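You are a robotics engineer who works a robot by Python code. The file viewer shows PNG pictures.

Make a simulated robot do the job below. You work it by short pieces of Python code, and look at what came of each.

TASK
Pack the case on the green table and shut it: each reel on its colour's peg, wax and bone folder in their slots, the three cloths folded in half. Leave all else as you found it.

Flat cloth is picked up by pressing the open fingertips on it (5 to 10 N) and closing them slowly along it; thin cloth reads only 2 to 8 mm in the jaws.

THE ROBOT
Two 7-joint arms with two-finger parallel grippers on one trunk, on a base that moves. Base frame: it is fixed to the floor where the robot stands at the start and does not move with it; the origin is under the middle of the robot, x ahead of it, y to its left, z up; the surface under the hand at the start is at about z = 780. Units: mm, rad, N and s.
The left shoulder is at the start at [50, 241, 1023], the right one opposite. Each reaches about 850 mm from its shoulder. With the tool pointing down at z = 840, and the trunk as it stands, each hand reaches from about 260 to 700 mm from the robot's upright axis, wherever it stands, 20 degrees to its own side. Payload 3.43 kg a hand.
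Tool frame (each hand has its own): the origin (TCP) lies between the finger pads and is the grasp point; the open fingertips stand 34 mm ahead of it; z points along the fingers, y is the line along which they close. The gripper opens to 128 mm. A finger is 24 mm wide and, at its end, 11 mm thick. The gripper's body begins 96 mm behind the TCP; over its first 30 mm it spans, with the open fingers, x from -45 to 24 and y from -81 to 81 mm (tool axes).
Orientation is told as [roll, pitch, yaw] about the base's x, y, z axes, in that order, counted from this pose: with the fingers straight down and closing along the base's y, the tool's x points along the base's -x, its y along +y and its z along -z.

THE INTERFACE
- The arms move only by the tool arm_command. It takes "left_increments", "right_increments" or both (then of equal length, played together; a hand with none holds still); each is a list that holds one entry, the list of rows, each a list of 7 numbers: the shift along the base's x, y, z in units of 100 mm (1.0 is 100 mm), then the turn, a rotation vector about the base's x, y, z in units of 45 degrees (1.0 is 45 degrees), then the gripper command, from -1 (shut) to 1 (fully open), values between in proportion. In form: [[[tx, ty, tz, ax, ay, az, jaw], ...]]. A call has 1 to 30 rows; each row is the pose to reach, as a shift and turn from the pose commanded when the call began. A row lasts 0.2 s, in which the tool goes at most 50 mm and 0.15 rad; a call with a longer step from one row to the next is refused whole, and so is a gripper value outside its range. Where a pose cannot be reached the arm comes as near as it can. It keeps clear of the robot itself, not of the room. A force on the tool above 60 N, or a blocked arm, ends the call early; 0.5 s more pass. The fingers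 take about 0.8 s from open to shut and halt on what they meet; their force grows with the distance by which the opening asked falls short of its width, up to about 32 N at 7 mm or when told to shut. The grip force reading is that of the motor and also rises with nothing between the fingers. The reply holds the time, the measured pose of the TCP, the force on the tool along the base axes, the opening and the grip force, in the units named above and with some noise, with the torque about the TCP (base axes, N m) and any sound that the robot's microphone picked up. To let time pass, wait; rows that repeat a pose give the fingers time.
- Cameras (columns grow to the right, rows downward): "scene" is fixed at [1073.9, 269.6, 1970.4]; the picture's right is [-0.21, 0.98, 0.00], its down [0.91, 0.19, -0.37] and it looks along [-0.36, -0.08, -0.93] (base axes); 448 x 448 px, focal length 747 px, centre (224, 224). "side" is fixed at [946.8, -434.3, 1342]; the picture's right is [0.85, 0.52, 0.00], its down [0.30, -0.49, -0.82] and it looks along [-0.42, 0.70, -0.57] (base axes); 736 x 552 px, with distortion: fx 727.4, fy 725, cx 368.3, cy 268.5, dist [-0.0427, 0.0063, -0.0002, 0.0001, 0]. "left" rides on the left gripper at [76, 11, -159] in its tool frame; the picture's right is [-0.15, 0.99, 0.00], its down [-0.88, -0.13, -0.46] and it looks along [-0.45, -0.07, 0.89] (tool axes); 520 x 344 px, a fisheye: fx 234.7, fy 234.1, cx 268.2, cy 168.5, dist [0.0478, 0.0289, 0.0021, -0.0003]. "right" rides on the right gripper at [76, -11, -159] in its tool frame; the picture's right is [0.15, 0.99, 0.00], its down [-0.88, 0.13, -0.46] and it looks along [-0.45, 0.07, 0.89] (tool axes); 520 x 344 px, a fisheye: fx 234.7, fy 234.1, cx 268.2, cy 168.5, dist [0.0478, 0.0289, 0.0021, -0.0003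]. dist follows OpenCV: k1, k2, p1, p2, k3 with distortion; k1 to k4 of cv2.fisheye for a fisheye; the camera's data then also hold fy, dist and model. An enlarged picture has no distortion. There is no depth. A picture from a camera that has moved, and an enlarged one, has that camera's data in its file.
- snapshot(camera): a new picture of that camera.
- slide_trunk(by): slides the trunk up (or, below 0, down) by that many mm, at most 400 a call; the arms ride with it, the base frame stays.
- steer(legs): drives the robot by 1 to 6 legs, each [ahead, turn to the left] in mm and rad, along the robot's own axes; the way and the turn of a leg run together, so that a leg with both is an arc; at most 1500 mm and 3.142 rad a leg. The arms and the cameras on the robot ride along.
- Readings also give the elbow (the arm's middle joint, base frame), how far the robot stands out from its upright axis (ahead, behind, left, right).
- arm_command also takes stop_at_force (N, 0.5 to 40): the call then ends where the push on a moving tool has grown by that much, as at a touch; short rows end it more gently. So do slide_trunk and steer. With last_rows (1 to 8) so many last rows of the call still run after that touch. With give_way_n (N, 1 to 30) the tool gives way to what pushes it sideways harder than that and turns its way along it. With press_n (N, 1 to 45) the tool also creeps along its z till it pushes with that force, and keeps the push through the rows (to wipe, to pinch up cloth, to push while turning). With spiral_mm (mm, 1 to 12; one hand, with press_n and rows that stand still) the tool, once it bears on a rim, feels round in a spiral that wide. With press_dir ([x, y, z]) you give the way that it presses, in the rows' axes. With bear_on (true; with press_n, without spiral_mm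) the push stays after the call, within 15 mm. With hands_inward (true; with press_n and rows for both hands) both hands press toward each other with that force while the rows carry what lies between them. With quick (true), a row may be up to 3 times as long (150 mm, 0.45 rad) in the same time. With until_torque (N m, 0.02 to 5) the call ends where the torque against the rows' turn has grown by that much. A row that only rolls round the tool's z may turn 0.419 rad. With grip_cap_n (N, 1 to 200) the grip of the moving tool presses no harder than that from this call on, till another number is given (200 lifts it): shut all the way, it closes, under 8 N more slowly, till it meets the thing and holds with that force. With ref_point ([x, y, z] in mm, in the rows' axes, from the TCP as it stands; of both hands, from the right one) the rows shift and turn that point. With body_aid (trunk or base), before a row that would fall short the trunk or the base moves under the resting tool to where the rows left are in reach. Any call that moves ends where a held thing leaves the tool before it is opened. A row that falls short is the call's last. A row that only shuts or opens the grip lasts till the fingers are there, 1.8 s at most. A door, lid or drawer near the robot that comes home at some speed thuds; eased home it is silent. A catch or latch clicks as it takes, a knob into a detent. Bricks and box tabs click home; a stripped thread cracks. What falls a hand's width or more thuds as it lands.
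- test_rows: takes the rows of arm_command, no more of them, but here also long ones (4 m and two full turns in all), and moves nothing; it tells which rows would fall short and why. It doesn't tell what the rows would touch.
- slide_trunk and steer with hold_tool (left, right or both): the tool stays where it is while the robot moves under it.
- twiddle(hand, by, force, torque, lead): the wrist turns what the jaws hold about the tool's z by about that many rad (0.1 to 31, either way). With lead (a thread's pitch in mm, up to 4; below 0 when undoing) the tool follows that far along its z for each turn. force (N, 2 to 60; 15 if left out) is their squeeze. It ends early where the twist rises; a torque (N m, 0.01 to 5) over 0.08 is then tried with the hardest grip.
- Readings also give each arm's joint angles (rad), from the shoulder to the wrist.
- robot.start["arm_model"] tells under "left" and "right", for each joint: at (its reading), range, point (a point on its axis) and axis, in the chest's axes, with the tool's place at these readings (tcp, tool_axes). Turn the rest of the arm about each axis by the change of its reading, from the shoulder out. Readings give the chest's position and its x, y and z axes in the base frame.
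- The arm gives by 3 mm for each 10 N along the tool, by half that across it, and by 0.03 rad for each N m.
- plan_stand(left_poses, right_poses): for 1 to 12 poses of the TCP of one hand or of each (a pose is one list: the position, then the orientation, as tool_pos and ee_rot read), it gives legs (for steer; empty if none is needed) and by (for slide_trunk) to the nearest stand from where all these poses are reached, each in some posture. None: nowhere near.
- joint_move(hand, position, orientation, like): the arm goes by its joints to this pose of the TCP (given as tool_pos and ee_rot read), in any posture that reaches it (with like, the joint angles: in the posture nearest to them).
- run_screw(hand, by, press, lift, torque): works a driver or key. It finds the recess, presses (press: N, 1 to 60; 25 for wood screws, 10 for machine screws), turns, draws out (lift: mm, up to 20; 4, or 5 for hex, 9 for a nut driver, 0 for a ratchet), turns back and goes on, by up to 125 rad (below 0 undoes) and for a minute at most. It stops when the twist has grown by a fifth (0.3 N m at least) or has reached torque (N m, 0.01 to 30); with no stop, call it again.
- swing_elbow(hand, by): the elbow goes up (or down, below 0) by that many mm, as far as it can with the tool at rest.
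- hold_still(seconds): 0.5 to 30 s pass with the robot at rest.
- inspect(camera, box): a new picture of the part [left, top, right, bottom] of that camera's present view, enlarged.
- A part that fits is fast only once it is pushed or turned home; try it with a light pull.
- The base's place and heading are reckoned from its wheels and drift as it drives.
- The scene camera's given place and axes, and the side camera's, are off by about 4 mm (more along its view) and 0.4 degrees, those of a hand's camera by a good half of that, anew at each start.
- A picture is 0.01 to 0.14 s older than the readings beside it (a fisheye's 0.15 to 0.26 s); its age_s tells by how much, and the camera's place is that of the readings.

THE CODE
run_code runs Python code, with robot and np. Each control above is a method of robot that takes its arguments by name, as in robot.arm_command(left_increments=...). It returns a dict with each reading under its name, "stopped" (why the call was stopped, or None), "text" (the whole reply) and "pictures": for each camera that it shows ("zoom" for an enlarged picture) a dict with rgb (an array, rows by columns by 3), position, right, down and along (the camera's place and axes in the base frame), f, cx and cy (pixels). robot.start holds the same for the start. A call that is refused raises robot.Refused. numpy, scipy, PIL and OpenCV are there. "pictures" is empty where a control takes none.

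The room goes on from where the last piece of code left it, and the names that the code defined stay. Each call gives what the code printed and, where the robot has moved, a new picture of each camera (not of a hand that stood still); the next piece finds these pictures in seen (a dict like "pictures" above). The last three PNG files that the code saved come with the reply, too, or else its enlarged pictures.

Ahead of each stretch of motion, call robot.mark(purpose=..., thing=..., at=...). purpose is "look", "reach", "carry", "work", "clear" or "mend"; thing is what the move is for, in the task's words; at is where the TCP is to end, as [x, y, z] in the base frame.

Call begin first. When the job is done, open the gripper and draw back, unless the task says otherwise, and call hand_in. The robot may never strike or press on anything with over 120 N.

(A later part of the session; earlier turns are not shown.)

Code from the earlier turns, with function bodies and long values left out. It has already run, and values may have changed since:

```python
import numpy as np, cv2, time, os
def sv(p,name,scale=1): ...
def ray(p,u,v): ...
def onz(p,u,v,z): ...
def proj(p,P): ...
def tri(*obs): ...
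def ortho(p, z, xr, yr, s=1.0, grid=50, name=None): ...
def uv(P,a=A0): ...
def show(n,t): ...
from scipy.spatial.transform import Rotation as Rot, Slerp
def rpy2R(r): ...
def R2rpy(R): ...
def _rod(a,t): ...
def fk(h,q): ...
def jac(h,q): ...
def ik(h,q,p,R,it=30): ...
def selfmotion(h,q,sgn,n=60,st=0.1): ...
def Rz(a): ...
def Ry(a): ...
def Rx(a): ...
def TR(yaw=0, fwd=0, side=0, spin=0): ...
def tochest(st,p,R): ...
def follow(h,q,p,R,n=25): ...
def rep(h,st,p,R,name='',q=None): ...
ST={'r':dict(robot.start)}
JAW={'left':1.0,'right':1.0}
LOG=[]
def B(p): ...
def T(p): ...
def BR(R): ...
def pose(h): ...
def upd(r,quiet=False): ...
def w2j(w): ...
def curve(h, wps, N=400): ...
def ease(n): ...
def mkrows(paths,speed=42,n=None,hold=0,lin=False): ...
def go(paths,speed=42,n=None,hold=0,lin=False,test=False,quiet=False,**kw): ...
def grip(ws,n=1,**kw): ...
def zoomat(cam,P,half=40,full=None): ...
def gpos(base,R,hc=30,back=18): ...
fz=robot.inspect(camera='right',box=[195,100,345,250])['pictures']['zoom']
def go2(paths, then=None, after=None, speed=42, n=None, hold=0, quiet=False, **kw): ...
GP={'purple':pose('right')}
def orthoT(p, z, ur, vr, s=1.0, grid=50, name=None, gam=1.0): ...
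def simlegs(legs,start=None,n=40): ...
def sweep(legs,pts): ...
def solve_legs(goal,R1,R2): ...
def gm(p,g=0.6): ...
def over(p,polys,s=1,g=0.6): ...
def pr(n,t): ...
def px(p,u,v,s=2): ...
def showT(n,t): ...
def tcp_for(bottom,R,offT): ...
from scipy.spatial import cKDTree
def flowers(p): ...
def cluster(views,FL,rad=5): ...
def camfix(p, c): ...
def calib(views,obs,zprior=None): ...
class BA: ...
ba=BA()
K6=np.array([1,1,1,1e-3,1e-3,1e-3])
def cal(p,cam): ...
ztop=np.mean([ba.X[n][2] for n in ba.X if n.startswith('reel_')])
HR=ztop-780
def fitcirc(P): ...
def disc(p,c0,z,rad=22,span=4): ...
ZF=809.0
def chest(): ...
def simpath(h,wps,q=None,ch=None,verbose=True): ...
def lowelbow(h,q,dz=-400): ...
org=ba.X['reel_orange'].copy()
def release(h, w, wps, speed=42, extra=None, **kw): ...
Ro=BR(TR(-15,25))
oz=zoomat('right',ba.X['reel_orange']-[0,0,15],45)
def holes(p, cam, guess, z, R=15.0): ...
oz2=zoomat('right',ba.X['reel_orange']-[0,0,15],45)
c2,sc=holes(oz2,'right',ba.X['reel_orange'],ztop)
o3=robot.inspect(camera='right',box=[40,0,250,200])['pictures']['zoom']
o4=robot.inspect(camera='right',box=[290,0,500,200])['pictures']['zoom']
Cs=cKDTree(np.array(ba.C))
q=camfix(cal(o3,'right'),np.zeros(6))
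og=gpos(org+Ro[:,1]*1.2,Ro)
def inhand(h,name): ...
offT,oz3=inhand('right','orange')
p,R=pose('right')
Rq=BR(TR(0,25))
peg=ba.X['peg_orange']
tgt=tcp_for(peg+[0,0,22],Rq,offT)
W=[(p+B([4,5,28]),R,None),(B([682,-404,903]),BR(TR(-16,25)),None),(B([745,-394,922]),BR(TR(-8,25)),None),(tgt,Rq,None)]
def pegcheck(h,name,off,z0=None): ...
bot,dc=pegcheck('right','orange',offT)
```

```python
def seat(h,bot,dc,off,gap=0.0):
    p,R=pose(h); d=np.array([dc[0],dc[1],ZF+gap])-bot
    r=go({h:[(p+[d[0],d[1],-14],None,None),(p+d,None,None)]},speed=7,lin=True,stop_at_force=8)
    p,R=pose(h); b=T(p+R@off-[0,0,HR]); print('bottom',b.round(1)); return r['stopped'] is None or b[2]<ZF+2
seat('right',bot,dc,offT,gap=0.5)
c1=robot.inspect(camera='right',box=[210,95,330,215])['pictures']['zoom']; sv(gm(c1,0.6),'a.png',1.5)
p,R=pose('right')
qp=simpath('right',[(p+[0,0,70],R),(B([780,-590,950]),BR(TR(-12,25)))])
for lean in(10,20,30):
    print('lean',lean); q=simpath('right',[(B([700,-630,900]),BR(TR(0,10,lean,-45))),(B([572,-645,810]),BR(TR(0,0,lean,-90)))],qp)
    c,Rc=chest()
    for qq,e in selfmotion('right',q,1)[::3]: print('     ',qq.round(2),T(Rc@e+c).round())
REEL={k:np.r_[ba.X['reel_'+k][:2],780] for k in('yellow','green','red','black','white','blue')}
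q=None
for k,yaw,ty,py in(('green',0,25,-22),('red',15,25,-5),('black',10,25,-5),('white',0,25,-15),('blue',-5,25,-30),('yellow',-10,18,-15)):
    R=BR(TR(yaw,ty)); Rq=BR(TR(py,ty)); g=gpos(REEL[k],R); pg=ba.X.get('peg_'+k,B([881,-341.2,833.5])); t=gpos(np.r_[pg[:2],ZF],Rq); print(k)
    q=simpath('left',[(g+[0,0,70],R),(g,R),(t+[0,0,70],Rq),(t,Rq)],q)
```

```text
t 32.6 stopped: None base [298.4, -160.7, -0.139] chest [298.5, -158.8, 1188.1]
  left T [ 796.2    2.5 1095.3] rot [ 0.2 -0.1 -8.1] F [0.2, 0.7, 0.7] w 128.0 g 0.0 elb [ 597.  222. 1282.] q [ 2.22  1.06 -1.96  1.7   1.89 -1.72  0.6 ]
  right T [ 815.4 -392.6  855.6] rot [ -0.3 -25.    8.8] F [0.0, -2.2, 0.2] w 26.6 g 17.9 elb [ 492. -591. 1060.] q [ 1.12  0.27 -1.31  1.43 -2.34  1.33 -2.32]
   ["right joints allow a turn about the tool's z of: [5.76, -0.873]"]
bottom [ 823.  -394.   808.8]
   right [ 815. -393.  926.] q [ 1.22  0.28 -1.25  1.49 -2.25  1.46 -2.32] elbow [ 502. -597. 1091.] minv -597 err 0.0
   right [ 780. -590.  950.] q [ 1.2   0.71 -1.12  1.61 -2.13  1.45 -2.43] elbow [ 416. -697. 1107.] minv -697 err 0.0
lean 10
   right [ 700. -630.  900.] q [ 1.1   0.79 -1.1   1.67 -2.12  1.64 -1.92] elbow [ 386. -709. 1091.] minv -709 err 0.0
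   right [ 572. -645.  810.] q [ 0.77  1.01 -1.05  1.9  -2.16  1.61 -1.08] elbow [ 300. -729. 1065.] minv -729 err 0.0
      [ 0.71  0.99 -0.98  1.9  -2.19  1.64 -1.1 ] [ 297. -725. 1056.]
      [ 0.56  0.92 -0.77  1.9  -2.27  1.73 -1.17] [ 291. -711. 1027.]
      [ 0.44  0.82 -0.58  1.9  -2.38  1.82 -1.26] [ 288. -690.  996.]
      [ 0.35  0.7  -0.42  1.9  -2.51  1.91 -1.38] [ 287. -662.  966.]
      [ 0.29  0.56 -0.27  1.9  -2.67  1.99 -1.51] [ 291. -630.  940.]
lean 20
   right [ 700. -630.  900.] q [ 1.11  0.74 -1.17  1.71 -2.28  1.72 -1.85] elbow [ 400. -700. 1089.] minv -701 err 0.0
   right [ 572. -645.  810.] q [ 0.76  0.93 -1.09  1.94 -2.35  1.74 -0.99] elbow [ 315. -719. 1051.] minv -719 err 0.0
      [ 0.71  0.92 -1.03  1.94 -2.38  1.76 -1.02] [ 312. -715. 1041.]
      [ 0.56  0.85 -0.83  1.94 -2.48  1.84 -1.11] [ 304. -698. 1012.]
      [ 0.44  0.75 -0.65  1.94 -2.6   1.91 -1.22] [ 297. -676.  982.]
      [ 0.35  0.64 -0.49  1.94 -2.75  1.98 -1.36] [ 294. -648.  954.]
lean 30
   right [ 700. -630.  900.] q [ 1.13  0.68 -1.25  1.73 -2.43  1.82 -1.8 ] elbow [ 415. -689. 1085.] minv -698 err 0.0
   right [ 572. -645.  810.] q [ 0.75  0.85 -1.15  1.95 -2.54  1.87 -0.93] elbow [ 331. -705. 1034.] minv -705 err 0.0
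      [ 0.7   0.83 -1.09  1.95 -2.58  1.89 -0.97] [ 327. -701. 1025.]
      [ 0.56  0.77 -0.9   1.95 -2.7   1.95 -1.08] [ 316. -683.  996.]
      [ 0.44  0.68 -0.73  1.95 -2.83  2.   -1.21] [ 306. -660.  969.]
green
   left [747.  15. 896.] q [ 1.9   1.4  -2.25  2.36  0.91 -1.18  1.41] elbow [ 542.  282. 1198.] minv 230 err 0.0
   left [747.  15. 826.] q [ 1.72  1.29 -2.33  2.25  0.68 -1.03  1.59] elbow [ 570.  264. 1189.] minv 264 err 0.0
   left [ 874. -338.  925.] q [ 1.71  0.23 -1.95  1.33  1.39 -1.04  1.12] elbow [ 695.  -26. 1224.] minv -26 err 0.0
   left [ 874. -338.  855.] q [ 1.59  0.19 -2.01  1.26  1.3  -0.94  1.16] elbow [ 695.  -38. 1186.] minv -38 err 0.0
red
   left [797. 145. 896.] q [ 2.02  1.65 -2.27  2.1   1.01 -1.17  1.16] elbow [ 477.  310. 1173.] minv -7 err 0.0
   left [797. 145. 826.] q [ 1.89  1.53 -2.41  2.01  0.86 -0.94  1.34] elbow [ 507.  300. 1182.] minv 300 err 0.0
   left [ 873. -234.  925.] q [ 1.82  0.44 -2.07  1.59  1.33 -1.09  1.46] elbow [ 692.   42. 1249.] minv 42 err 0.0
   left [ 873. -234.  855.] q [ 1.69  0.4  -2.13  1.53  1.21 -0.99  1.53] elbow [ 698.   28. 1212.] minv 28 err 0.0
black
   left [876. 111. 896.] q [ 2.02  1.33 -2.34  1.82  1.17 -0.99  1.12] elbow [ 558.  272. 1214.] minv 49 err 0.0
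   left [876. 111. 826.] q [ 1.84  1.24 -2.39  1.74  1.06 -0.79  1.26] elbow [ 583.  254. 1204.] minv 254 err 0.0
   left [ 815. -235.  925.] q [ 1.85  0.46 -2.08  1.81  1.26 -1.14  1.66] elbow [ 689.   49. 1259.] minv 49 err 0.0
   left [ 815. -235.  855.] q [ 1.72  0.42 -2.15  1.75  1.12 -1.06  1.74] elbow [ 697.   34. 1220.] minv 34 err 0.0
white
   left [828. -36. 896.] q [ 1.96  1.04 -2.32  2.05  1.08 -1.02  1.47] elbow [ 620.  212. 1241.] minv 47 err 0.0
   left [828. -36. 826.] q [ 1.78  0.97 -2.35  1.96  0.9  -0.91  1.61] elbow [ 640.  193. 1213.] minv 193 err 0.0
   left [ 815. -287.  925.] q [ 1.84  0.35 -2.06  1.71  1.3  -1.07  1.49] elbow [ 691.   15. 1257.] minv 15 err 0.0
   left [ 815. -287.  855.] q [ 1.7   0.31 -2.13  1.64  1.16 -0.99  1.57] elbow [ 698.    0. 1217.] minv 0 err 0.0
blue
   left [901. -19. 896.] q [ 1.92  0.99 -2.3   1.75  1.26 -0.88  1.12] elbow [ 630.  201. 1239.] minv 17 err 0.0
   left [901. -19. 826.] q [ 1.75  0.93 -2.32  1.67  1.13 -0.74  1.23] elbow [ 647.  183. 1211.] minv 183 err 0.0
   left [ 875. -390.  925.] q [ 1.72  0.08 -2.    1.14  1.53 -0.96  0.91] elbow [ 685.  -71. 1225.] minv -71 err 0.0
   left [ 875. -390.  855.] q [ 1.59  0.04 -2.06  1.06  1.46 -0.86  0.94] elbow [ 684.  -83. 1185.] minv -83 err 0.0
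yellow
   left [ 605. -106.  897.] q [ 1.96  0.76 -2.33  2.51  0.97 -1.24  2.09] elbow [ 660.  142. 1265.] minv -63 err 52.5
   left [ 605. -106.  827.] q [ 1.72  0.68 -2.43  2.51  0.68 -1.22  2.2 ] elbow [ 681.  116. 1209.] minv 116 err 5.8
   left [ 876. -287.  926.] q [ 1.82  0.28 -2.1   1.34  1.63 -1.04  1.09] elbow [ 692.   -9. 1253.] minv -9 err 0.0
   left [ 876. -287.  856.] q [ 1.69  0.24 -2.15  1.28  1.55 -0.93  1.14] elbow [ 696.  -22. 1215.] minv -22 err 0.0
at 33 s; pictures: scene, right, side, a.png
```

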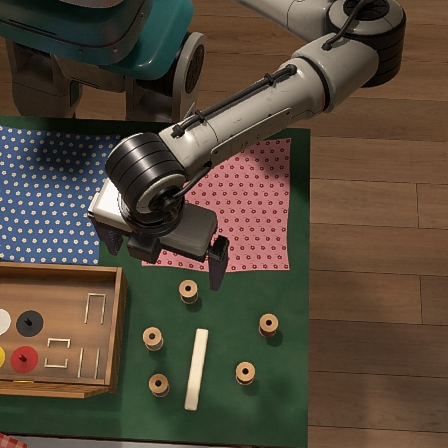

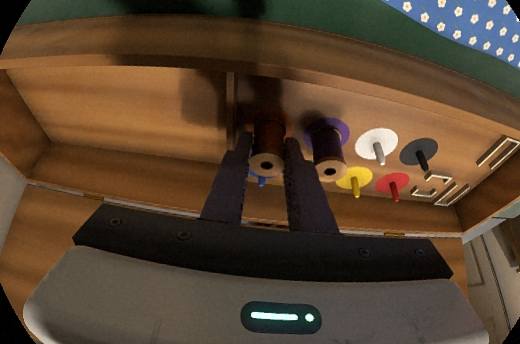

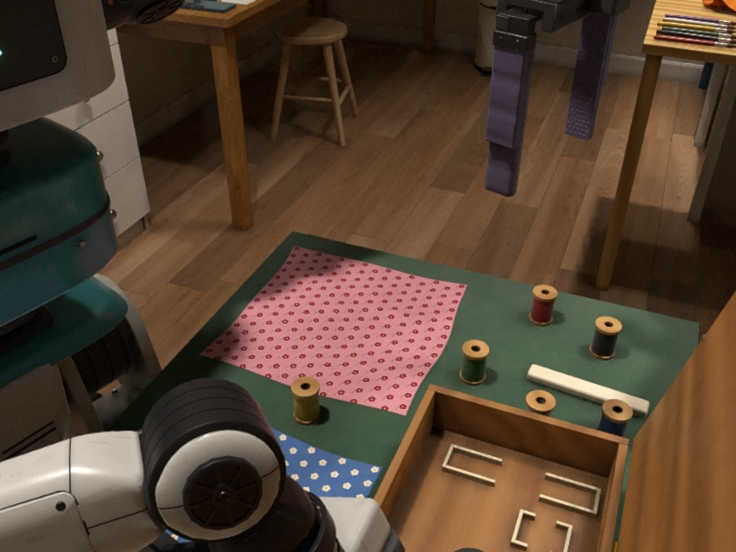

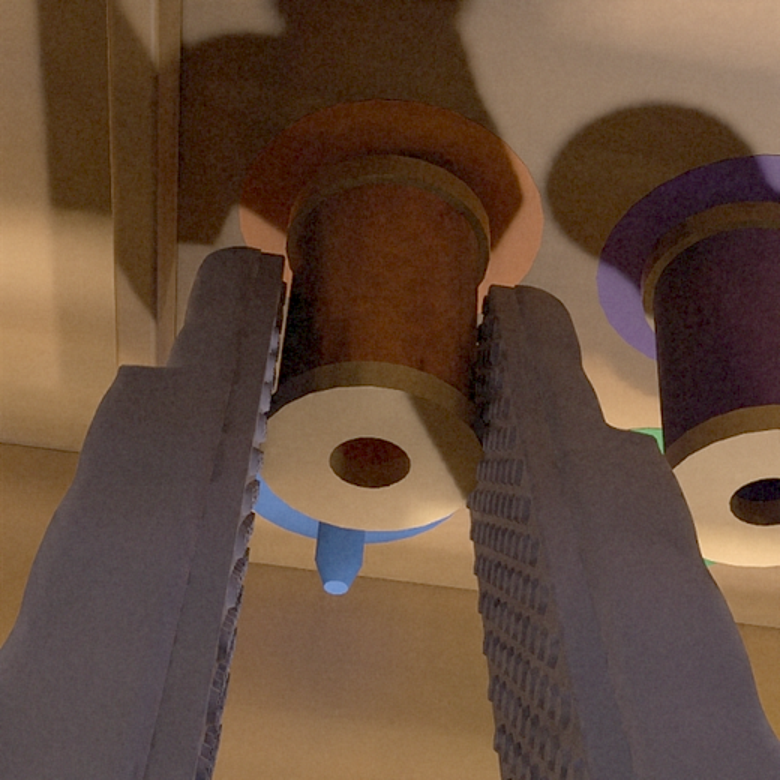

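```python
p,R=pose('right')
Wr=[(p+B([-3,0,30]),R,None),(p+B([-2,-12,72]),R,None),(B([835,-500,945]),BR(TR(-12,25)),None),(B([848,-610,945]),BR(TR(-22,25)),None)]
simpath('right',Wr)
RL=BR(TR(0,25)); gl=gpos(REEL['green'],RL)
Wl=[(gl+B([-12,0,62]),RL,58)]
robot.mark(purpose='reach',thing='green reel',at=gl.round().tolist())
def release(h,w,wps,speed=42,extra=None,hold=0,**kw):
    JAW[h]=w2j(w); paths={h:wps}; paths.update(extra or {})
    rows=mkrows(paths,speed,hold=hold)
    for hh in paths:
        rows[hh+'_increments'][0]=[[0,0,0,0,0,0,JAW[hh]]]*(1 if len(paths)==1 else 2)+rows[hh+'_increments'][0]
    r=robot.arm_command(**rows,**kw)
    for hh in paths: JAW[hh]=rows[hh+'_increments'][0][-1][6]
    return upd(r)
release('right',35,Wr,speed=36,extra={'left':Wl},hold=2)
gz=zoomat('left',ba.X['reel_green']-[0,0,15],50)
c,sc=holes(gz,'left',ba.X['reel_green'],ztop); print(T(c).round(1),sc,T(ba.X['reel_green']).round(1))
fzl=robot.inspect(camera='left',box=[195,100,345,250])['pictures']['zoom']
p,R=pose('left'); w=ST['r']['left_gripper_width']
sv(over(cal(fzl,'left'),[([p+R@[12*sx,sy*w/2,zz]],(0,255,0)) for sx in(1,-1) for sy in(1,-1) for zz in(34,0,-40)]+[([c],(255,0,0))],2),'a.png')
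rz=robot.inspect(camera='right',box=[130,20,470,200])['pictures']['zoom']; sv(gm(rz,0.7),'b.png',2)
```

```text
right [ 812. -393.  886.] q [ 1.16  0.28 -1.28  1.48 -2.3   1.39 -2.31] elbow [ 495. -596. 1072.] minv -596 err 0.0
   right [ 813. -405.  928.] q [ 1.22  0.31 -1.24  1.51 -2.24  1.46 -2.34] elbow [ 497. -606. 1091.] minv -606 err 0.0
   right [ 835. -500.  945.] q [ 1.26  0.41 -1.18  1.4  -2.22  1.47 -2.34] elbow [ 484. -632. 1106.] minv -632 err 0.0
   right [ 848. -610.  945.] q [ 1.28  0.49 -1.14  1.21 -2.2   1.41 -2.42] elbow [ 469. -653. 1115.] minv -653 err 0.0
t 36.4 stopped: None base [298.4, -160.7, -0.139] chest [298.4, -158.8, 1188.4]
  left T [734.5  15.  888.1] rot [ -0.3 -24.9   9.1] F [0.0, 0.9, -0.2] w 57.0 g 0.1 elb [ 536.  286. 1191.] q [ 1.81  1.43 -2.19  2.39  0.86 -1.19  1.44]
  right T [ 847.8 -610.5  945.7] rot [  0.5 -25.  -13.2] F [0.6, -0.7, 0.5] w 34.6 g 0.0 elb [ 468. -654. 1114.] q [ 1.27  0.5  -1.13  1.22 -2.2   1.41 -2.42]
   ["left joints allow a turn about the tool's z of: [4.363, -1.571]", "right joints allow a turn about the tool's z of: [5.76, -0.698]"]
[755.7  13.1 822.9] 1.8800256252288818 [754.6  15.  823. ]
at 36 s; pictures: scene, right, left, side, a.png, b.png
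```

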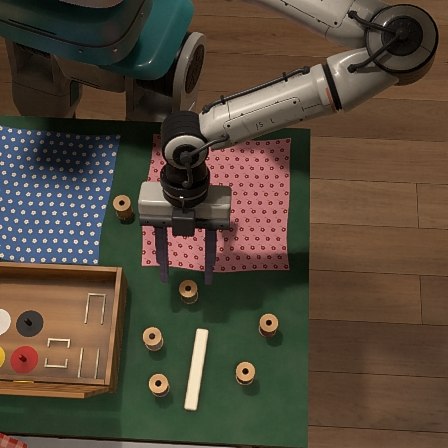

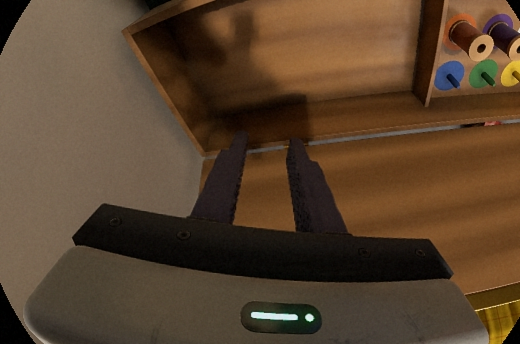

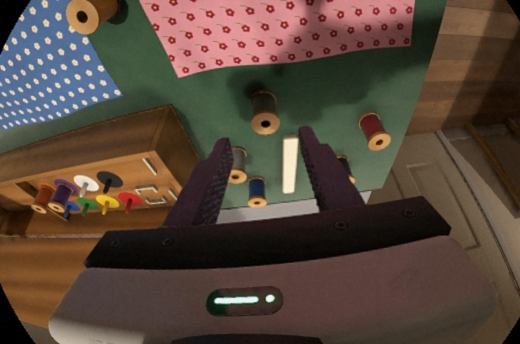

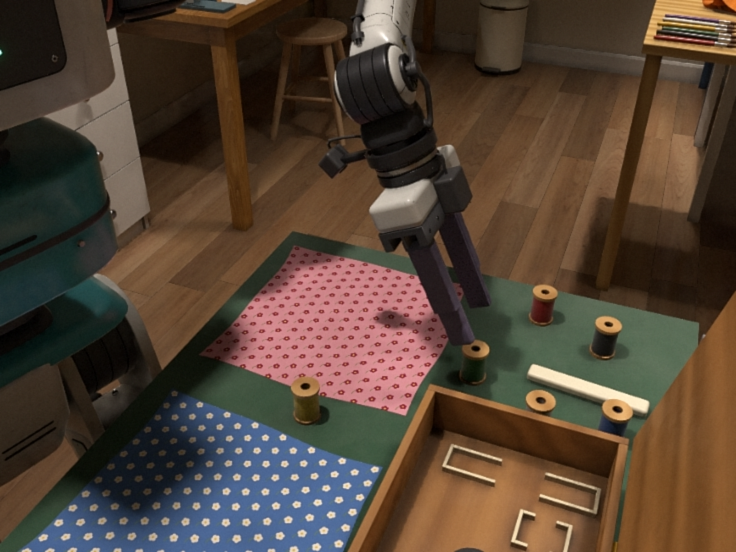

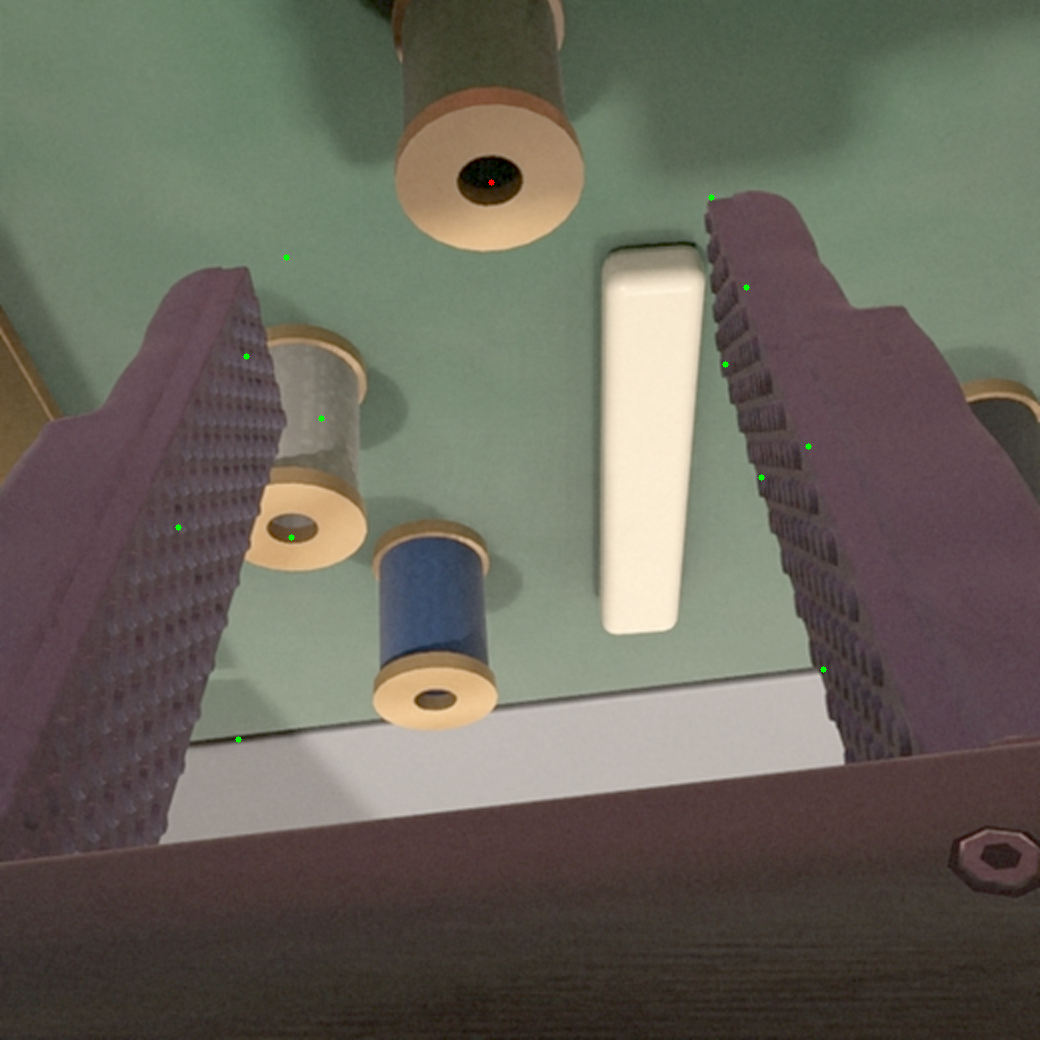

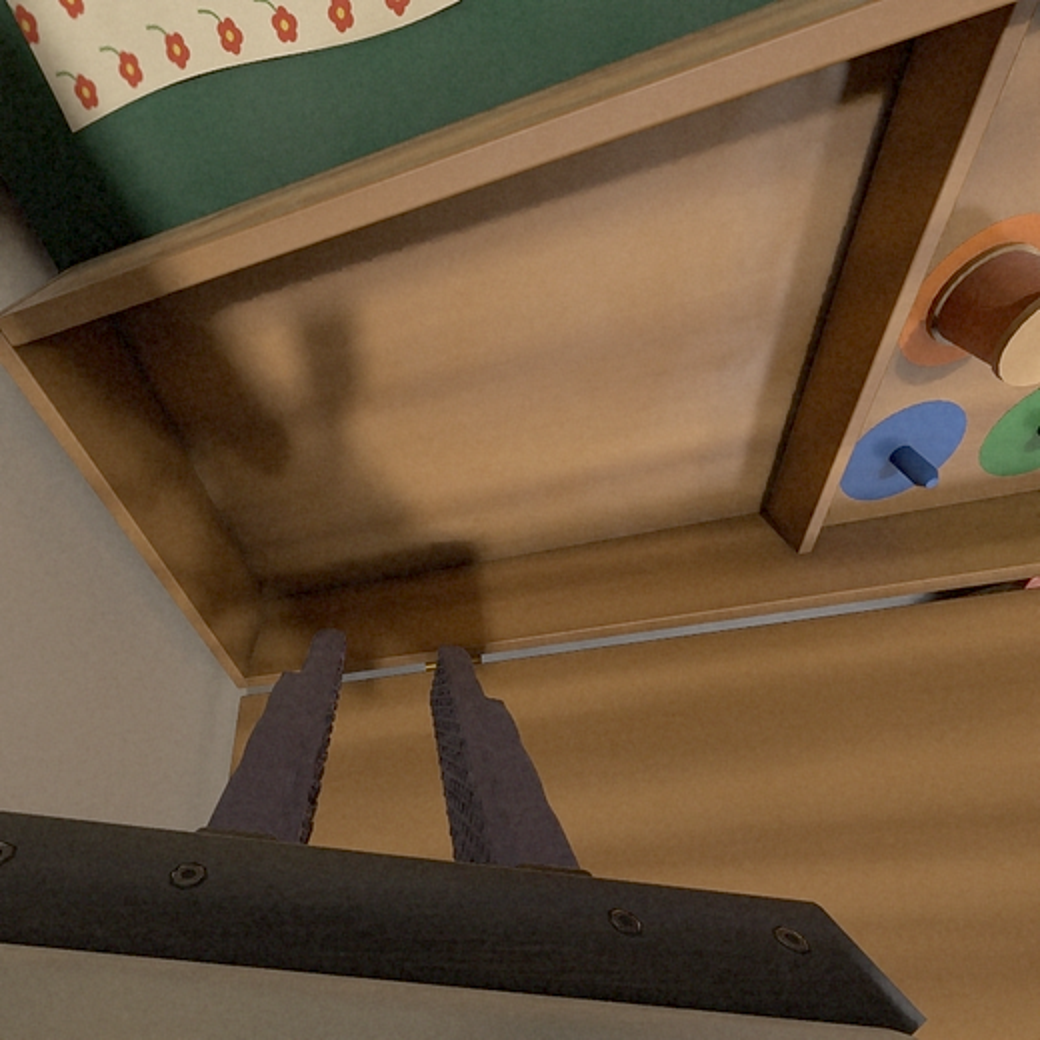

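```python
la=robot.inspect(camera='left',box=[130,0,420,110])['pictures']['zoom']
lb=robot.inspect(camera='left',box=[20,140,180,240])['pictures']['zoom']
lc=robot.inspect(camera='left',box=[0,0,150,140])['pictures']['zoom']
rz2=robot.inspect(camera='right',box=[410,0,520,110])['pictures']['zoom']
for p_ in(la,lb,lc,gz,fzl): ba.view(p_,'left',7,1)
for p_ in(rz,rz2): ba.view(p_,'right',7,1)
ba.addflowers(la);ba.addflowers(lc);ba.addflowers(rz)
for k,a in dict(green=(490,180),white=(293,527),blue=(435,698)).items(): ba.add('reel_'+k,*px(fzl,*a))
ba.add('case_floorRB',*px(rz,263,585),sig=4); ba.add('div_B',*px(rz,805,552),sig=2); ba.add('peg_blue',*px(rz,932,482),sig=1.5)
FING=[('right',fz,(np.array(LOG[0]['right_tool_pos']),rpy2R(LOG[0]['right_ee_rot'])),[(268,217),(757,288)]),('left',fzl,pose('left'),[(247,267),(708,201)])]
def extra(sol,X):
    out=[]
    for cam,p_,(tp,tR),pts in FING:
        q=camfix(p_,sol[cam]*K6); P=[]
        for a in pts:
            o,d=ray(q,a[0]/2+0.25,a[1]/2+0.25); o=tR.T@(o-tp); d=tR.T@d; P.append(o+d*(34-o[2])/d[2])
        P=np.array(P); out+=[P[:,1].mean()/0.2,(P[:,0].mean()-11.5)/0.8]
    return out
ba.solve(ref=1,extra=extra); ba.report('peg'); ba.report('reel'); print(np.round(extra(ba.sol,None),2),ba.sol[('left',7)].round(2))
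sv(gm(lb,0.7),'a.png',2); sv(gm(rz2,0.7),'b.png',2)
```

```text
z0 780.86 median err 0.08 n>1mm 8 of 1497
  left [ 2.34  1.76 -1.44 -0.22 -0.16 -0.59]
  right [ 1.16 -1.07  3.63  0.45  0.05  1.47]
  ('st', 0) [6.49 1.08 1.35]
   peg_black [ 823.1 -233.8  832.7] [0. 0.]
   peg_blue [ 881.4 -392.8  833. ] [0.1 0.  0.  0.1]
   peg_orange [ 823.4 -393.   832.8] [0.1 0.1 0.1 0.1]
   peg_purple [ 823.  -339.8  832.8] [0.1 0.3 0.2 1. ]
   peg_red [ 881.  -233.7  833.1] [0.2 0.2 0.3 0.2]
   peg_white [ 823.2 -287.1  832.8] [0.2 0.  0.1 0.4]
   peg_yellow [ 881.5 -286.7  832.9] [0.2 0.2]
   reel_black [883.9 114.3 822.3] [0.1 0.2 0.2]
   reel_blue [909.2 -18.5 821.9] [0.1 0.1 0.1]
   reel_green [755.3  16.6 822.1] [0.1 0.  0.1 0.1]
   reel_orange [ 659.8 -426.5  821.9] [0.1 0.1 0.  0. ]
   reel_purple [ 478.7 -417.6  822. ] [0.1 0.1]
   reel_red [805.3 148.1 822.1] [0.1 0.3 0.1]
   reel_white [836.5 -34.6 822. ] [0.2 0.1 0.2]
   reel_yellow [ 611.3 -105.8  821.7] [0.1 0.1]
[-0.02 -0.39 -0.12 -0.03] [ 0.54 -0.01 -0.05  1.59  0.48  1.02]
at 36 s; pictures: a.png, b.png
```

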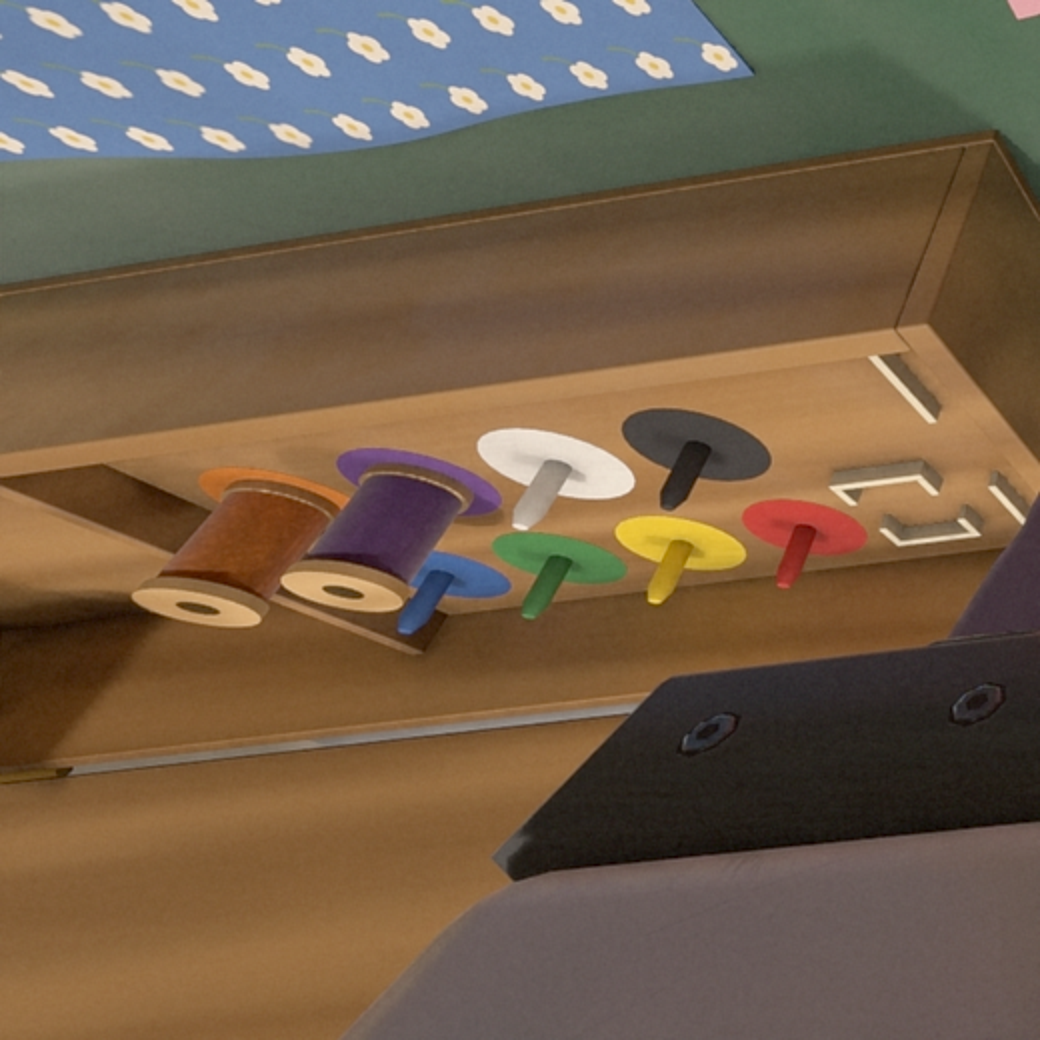

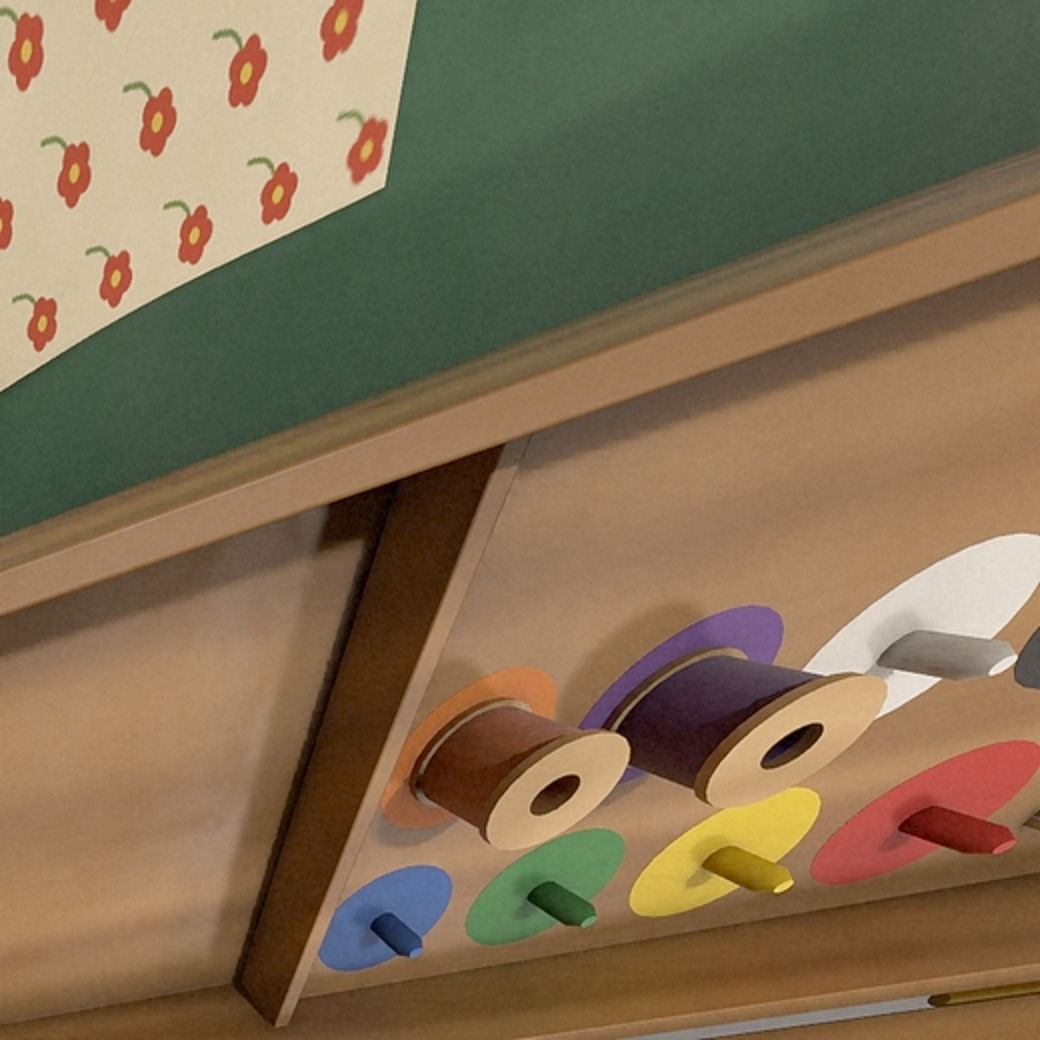

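```python
for k,a in dict(white=(521,526),black=(668,506),blue=(405,631),green=(529,616),yellow=(656,601),red=(785,585)).items(): ba.add('peg_'+k,*px(lb,*a),sig=1.3)
for k,a in dict(white=(1003,664),blue=(416,953),green=(589,921),yellow=(784,887),red=(1003,845)).items(): ba.add('peg_'+k,*px(rz2,*a),sig=1.3)
ba.add('seat_orange',*px(lb,199,608));ba.add('seat_orange',*px(rz2,556,795));ba.add('seat_purple',*px(lb,342,591));ba.add('seat_purple',*px(rz2,793,745))
ba.solve(ref=1,extra=extra); ba.report('peg'); ba.report('seat')
ztop=np.mean([ba.X[n][2] for n in ba.X if n.startswith('reel_')]); HR=42.0; ZT=ztop-HR; ZF=np.mean([ba.X[n][2] for n in ba.X if n.startswith('peg_')])-24.5; print(ztop,ZT,ZF)
REEL={k:np.r_[ba.X['reel_'+k][:2],ZT] for k in('yellow','green','red','black','white','blue')}
def pick(name,R,hc=30,pre=None,w=54):
    g=gpos(REEL[name],R,hc); robot.mark(purpose='reach',thing=name+' reel',at=g.round().tolist())
    hd=R[:,2].copy(); hd[2]=0
    go2({'left':(pre or [])+[(g-hd*10+[0,0,26],R,w),(g,R,w-4)]},then=0,speed=25 if not pre else 36,hold=1,grip_cap_n=20)
    p,R_=pose('left'); z=robot.inspect(camera='left',box=[215,110,315,210])['pictures']['zoom']
    c,sc=holes(z,'left',REEL[name]+[0,0,HR],ztop); off=R_.T@(c-p); print(name,'in tool',off.round(2),'score',round(sc,2),'at',T(c).round(1),'map',T(REEL[name]).round(1))
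    sv(over(cal(z,'left'),[([c],(0,255,0))],1.2),'b.png'); return off
def carry(name,off,yaw,tilt=25,via=None,zc=925):
    p,R=pose('left'); Rq=BR(TR(yaw,tilt)); tgt=tcp_for(ba.X['peg_'+name]+[0,0,24],Rq,off); pT,tT=T(p),T(tgt)
    rv=Rot.from_matrix(Rq@R.T).as_rotvec(); Ri=lambda s:Rot.from_rotvec(rv*s).as_matrix()@R
    W=[(p+[0,0,25],R,None)]+[(B(a),Ri(s),None) for a,s in via]+[(tgt,Rq,None)]
    robot.mark(purpose='carry',thing=name+' reel',at=(tgt-[0,0,48]).round().tolist())
    go({'left':W},speed=40,hold=2)
    return pegcheck('left',name,off)
offL=pick('green',RL)
assert 24<ST['r']['left_gripper_width']<31
bot,dc=carry('green',offL,-20,via=[((755,-5,905),0.1),((785,-90,935),0.35),((850,-270,928),0.9)])
```

```text
z0 780.81 median err 0.08 n>1mm 8 of 1513
  left [ 2.26  1.73 -1.36 -0.23  0.3  -1.08]
  right [ 1.11 -1.06  3.8   0.39  0.25  1.36]
  ('st', 0) [6.62 1.08 1.91]
   peg_black [ 823.3 -233.6  832.5] [0.1 0.  0.1]
   peg_blue [ 881.7 -392.7  832.9] [0.1 0.  0.  0.2 0.1 0.4]
   peg_green [ 881.7 -339.6  832.9] [0.  0.1 0. ]
   peg_orange [ 823.7 -392.9  832.7] [0.1 0.1 0.1 0.1]
   peg_purple [ 823.3 -339.6  832.7] [0.1 0.3 0.2 1. ]
   peg_red [ 881.5 -233.5  832.7] [0.4 0.2 0.2 0.2 0.4 0.6]
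   peg_white [ 823.5 -286.9  832.7] [0.2 0.  0.1 0.4 0.1 0.1]
   peg_yellow [ 881.8 -286.5  832.9] [0.2 0.3 0.2 0.1]
   seat_orange [ 823.2 -392.5  850. ] [0.1 0.1]
   seat_purple [ 823.8 -340.8  849.9] [0.2 0.2]
821.9463817789106 779.9463817789106 808.2523907835799
t 39.0 stopped: None base [298.4, -160.7, -0.139] chest [298.5, -158.8, 1188.4]
  left T [748.3  16.6 826.8] rot [  0.4 -25.2   8.9] F [-0.5, 0.0, -1.1] w 27.5 g 17.8 elb [ 562.  269. 1175.] q [ 1.54  1.33 -2.12  2.25  0.68 -1.08  1.54]
  right T [ 847.9 -610.3  945.6] rot [  0.5 -25.  -13.2] F [-1.0, -1.3, 0.6] w 34.6 g 0.1 elb [ 469. -653. 1114.] q [ 1.27  0.49 -1.13  1.22 -2.2   1.41 -2.42]
   ["left joints allow a turn about the tool's z of: [4.538, -1.571]"]
green in tool [-5.45 -0.15  7.93] score 1.32 at [756.6  16.5 821.9] map [755.4  16.6 779.9]
t 42.3 stopped: None base [298.4, -160.7, -0.139] chest [298.4, -158.7, 1183.2]
  left T [ 873.7 -336.9  903.9] rot [ -0.2 -25.1 -11. ] F [0.1, 0.4, -0.3] w 27.5 g 17.6 elb [ 697.  -21. 1188.] q [ 1.6   0.25 -1.84  1.32  1.26 -1.11  1.14]
  right T [ 847.9 -610.3  945.7] rot [  0.4 -25.  -13.1] F [-0.5, -2.3, 0.0] w 34.6 g 0.0 elb [ 468. -654. 1111.] q [ 1.28  0.49 -1.13  1.22 -2.2   1.42 -2.43]
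   ["left joints allow a turn about the tool's z of: [4.189, -1.92]"]
in-hand shift [0.1 0.4 0. ] | bottom [ 881.5 -339.9  857. ] | disc [ 882.6 -339.8  808.3] r 22.0 n 90 | map [ 881.7 -339.6  832.9]
at 42 s; pictures: scene, left, side, b.png, a.png
```

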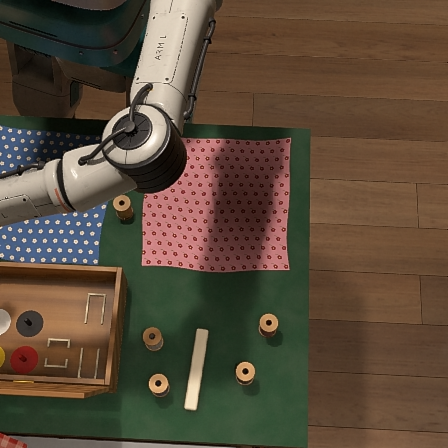

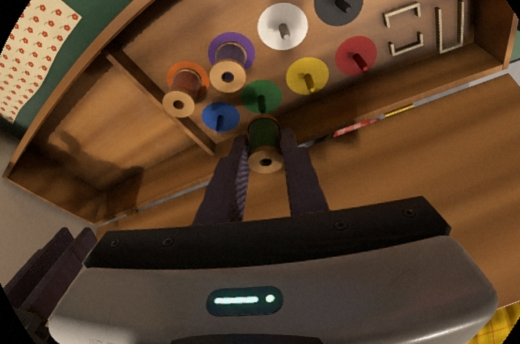

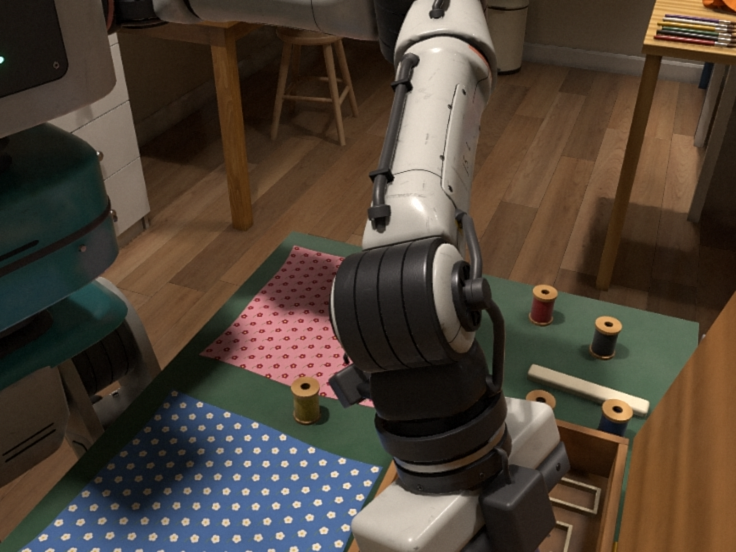

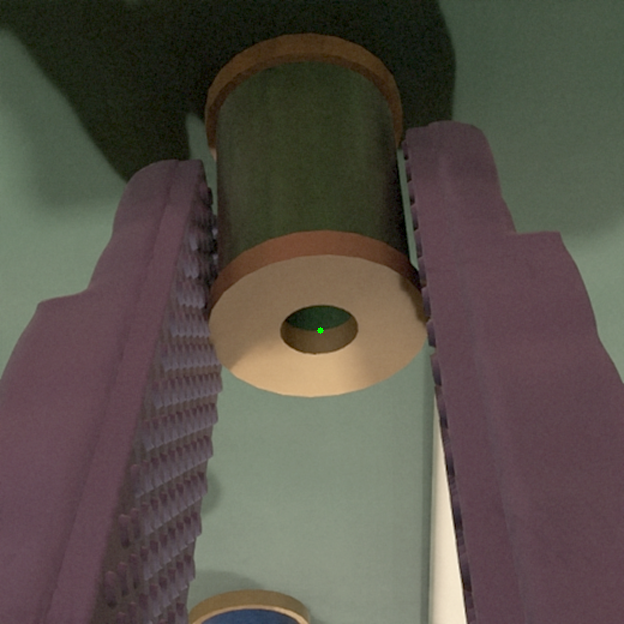

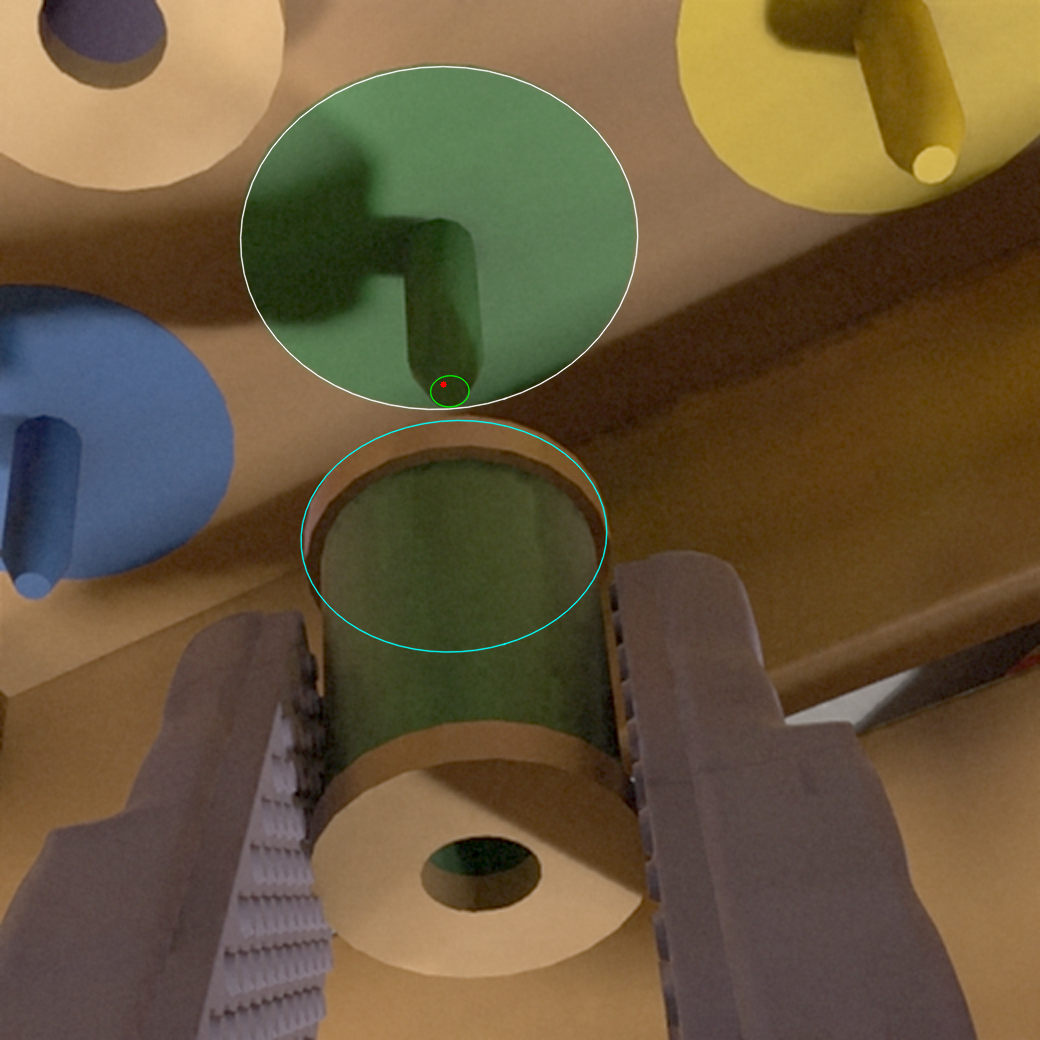

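```python
def fetch(name,R,via,hc=30,w=54,wrel=36):
    # let go of the seated reel, rise, and go on to grip the next one
    p,Ra=pose('left'); g=gpos(REEL[name],R,hc); hd=R[:,2].copy(); hd[2]=0; ha=Ra[:,2].copy(); ha[2]=0
    robot.mark(purpose='clear',thing='seated reel',at=(p+[0,0,55]).round().tolist())
    rv=Rot.from_matrix(R@Ra.T).as_rotvec(); Ri=lambda s:Rot.from_rotvec(rv*s).as_matrix()@Ra
    release('left',wrel,[(p-ha*12+[0,0,30],Ra,None),(p-ha*25+[0,0,52],Ra,None)],speed=34)
    return pick(name,R,hc,pre=[(B(a),Ri(s),w) for a,s in via],w=w)
ok=seat('left',bot,dc,offL,gap=0.7); assert ok
offL=fetch('red',BR(TR(15,25)),via=[((850,-270,925),0.1),((795,60,915),0.85),((785,135,880),1)])
assert 24<ST['r']['left_gripper_width']<31
bot,dc=carry('red',offL,-5,via=[((800,120,900),0.1),((825,0,932),0.45),((862,-170,926),0.9)])
```

```text
t 44.6 stopped: None base [298.4, -160.7, -0.139] chest [298.5, -158.8, 1183.2]
  left T [ 875.5 -336.1  855.6] rot [ -0.2 -25.1 -11. ] F [-0.5, -0.3, -0.5] w 27.5 g 18.1 elb [ 695.  -28. 1160.] q [ 1.51  0.23 -1.86  1.26  1.19 -1.05  1.16]
  right T [ 847.9 -610.3  945.6] rot [  0.4 -25.  -13.2] F [-0.4, -2.3, -0.1] w 34.6 g 0.1 elb [ 468. -654. 1111.] q [ 1.28  0.49 -1.13  1.22 -2.2   1.42 -2.43]
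   ["left joints allow a turn about the tool's z of: [4.189, -1.92]"]
bottom [ 883.2 -339.1  808.7]
t 46.1 stopped: None base [298.4, -160.7, -0.139] chest [298.5, -158.8, 1184.3]
  left T [ 865.2 -332.5  907.8] rot [ -0.2 -25.1 -11. ] F [0.7, 1.0, -0.4] w 35.5 g 0.0 elb [ 698.  -14. 1191.] q [ 1.61  0.27 -1.83  1.38  1.24 -1.13  1.18]
  right T [ 847.8 -610.2  945.4] rot [  0.5 -25.  -13.2] F [-0.8, -2.3, 0.5] w 34.6 g 0.0 elb [ 468. -654. 1112.] q [ 1.28  0.49 -1.13  1.22 -2.2   1.42 -2.43]
   ["left joints allow a turn about the tool's z of: [4.189, -1.92]"]
t 51.4 stopped: None base [298.4, -160.6, -0.139] chest [298.4, -158.7, 1185.1]
  left T [797.2 146.4 825.6] rot [ -0.1 -24.7  24. ] F [-1.2, 1.6, -0.3] w 27.5 g 17.5 elb [ 502.  301. 1175.] q [ 1.55  1.55 -2.05  2.    0.88 -0.95  1.31]
  right T [ 847.9 -610.2  945.6] rot [  0.5 -25.  -13.1] F [-2.1, -2.8, 0.8] w 34.6 g 0.0 elb [ 468. -654. 1112.] q [ 1.28  0.49 -1.13  1.22 -2.2   1.42 -2.43]
   ["left joints allow a turn about the tool's z of: [4.189, -1.571]"]
red in tool [-5.88 -0.52  6.73] score 1.72 at [805.2 148.  821.9] map [805.2 148.1 779.9]
t 54.7 stopped: None base [298.4, -160.7, -0.139] chest [298.4, -158.7, 1183.4]
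  left T [ 873.9 -233.2  902.6] rot [  0.1 -25.    4.1] F [0.5, 2.1, -0.7] w 27.5 g 18.1 elb [ 696.   54. 1197.] q [ 1.64  0.49 -1.88  1.58  1.18 -1.2   1.43]
  right T [ 847.9 -610.2  945.7] rot [  0.4 -25.  -13.1] F [-0.5, -3.6, -0.8] w 34.6 g 0.0 elb [ 468. -654. 1112.] q [ 1.28  0.5  -1.13  1.22 -2.2   1.42 -2.43]
   ["left joints allow a turn about the tool's z of: [4.538, -2.793]"]
in-hand shift [0.4 0.3 0. ] | bottom [ 882.  -234.4  857. ] | disc [ 882.1 -233.7  808.3] r 22.1 n 86 | map [ 881.5 -233.5  832.7]
at 55 s; pictures: scene, left, side, b.png, a.png
```

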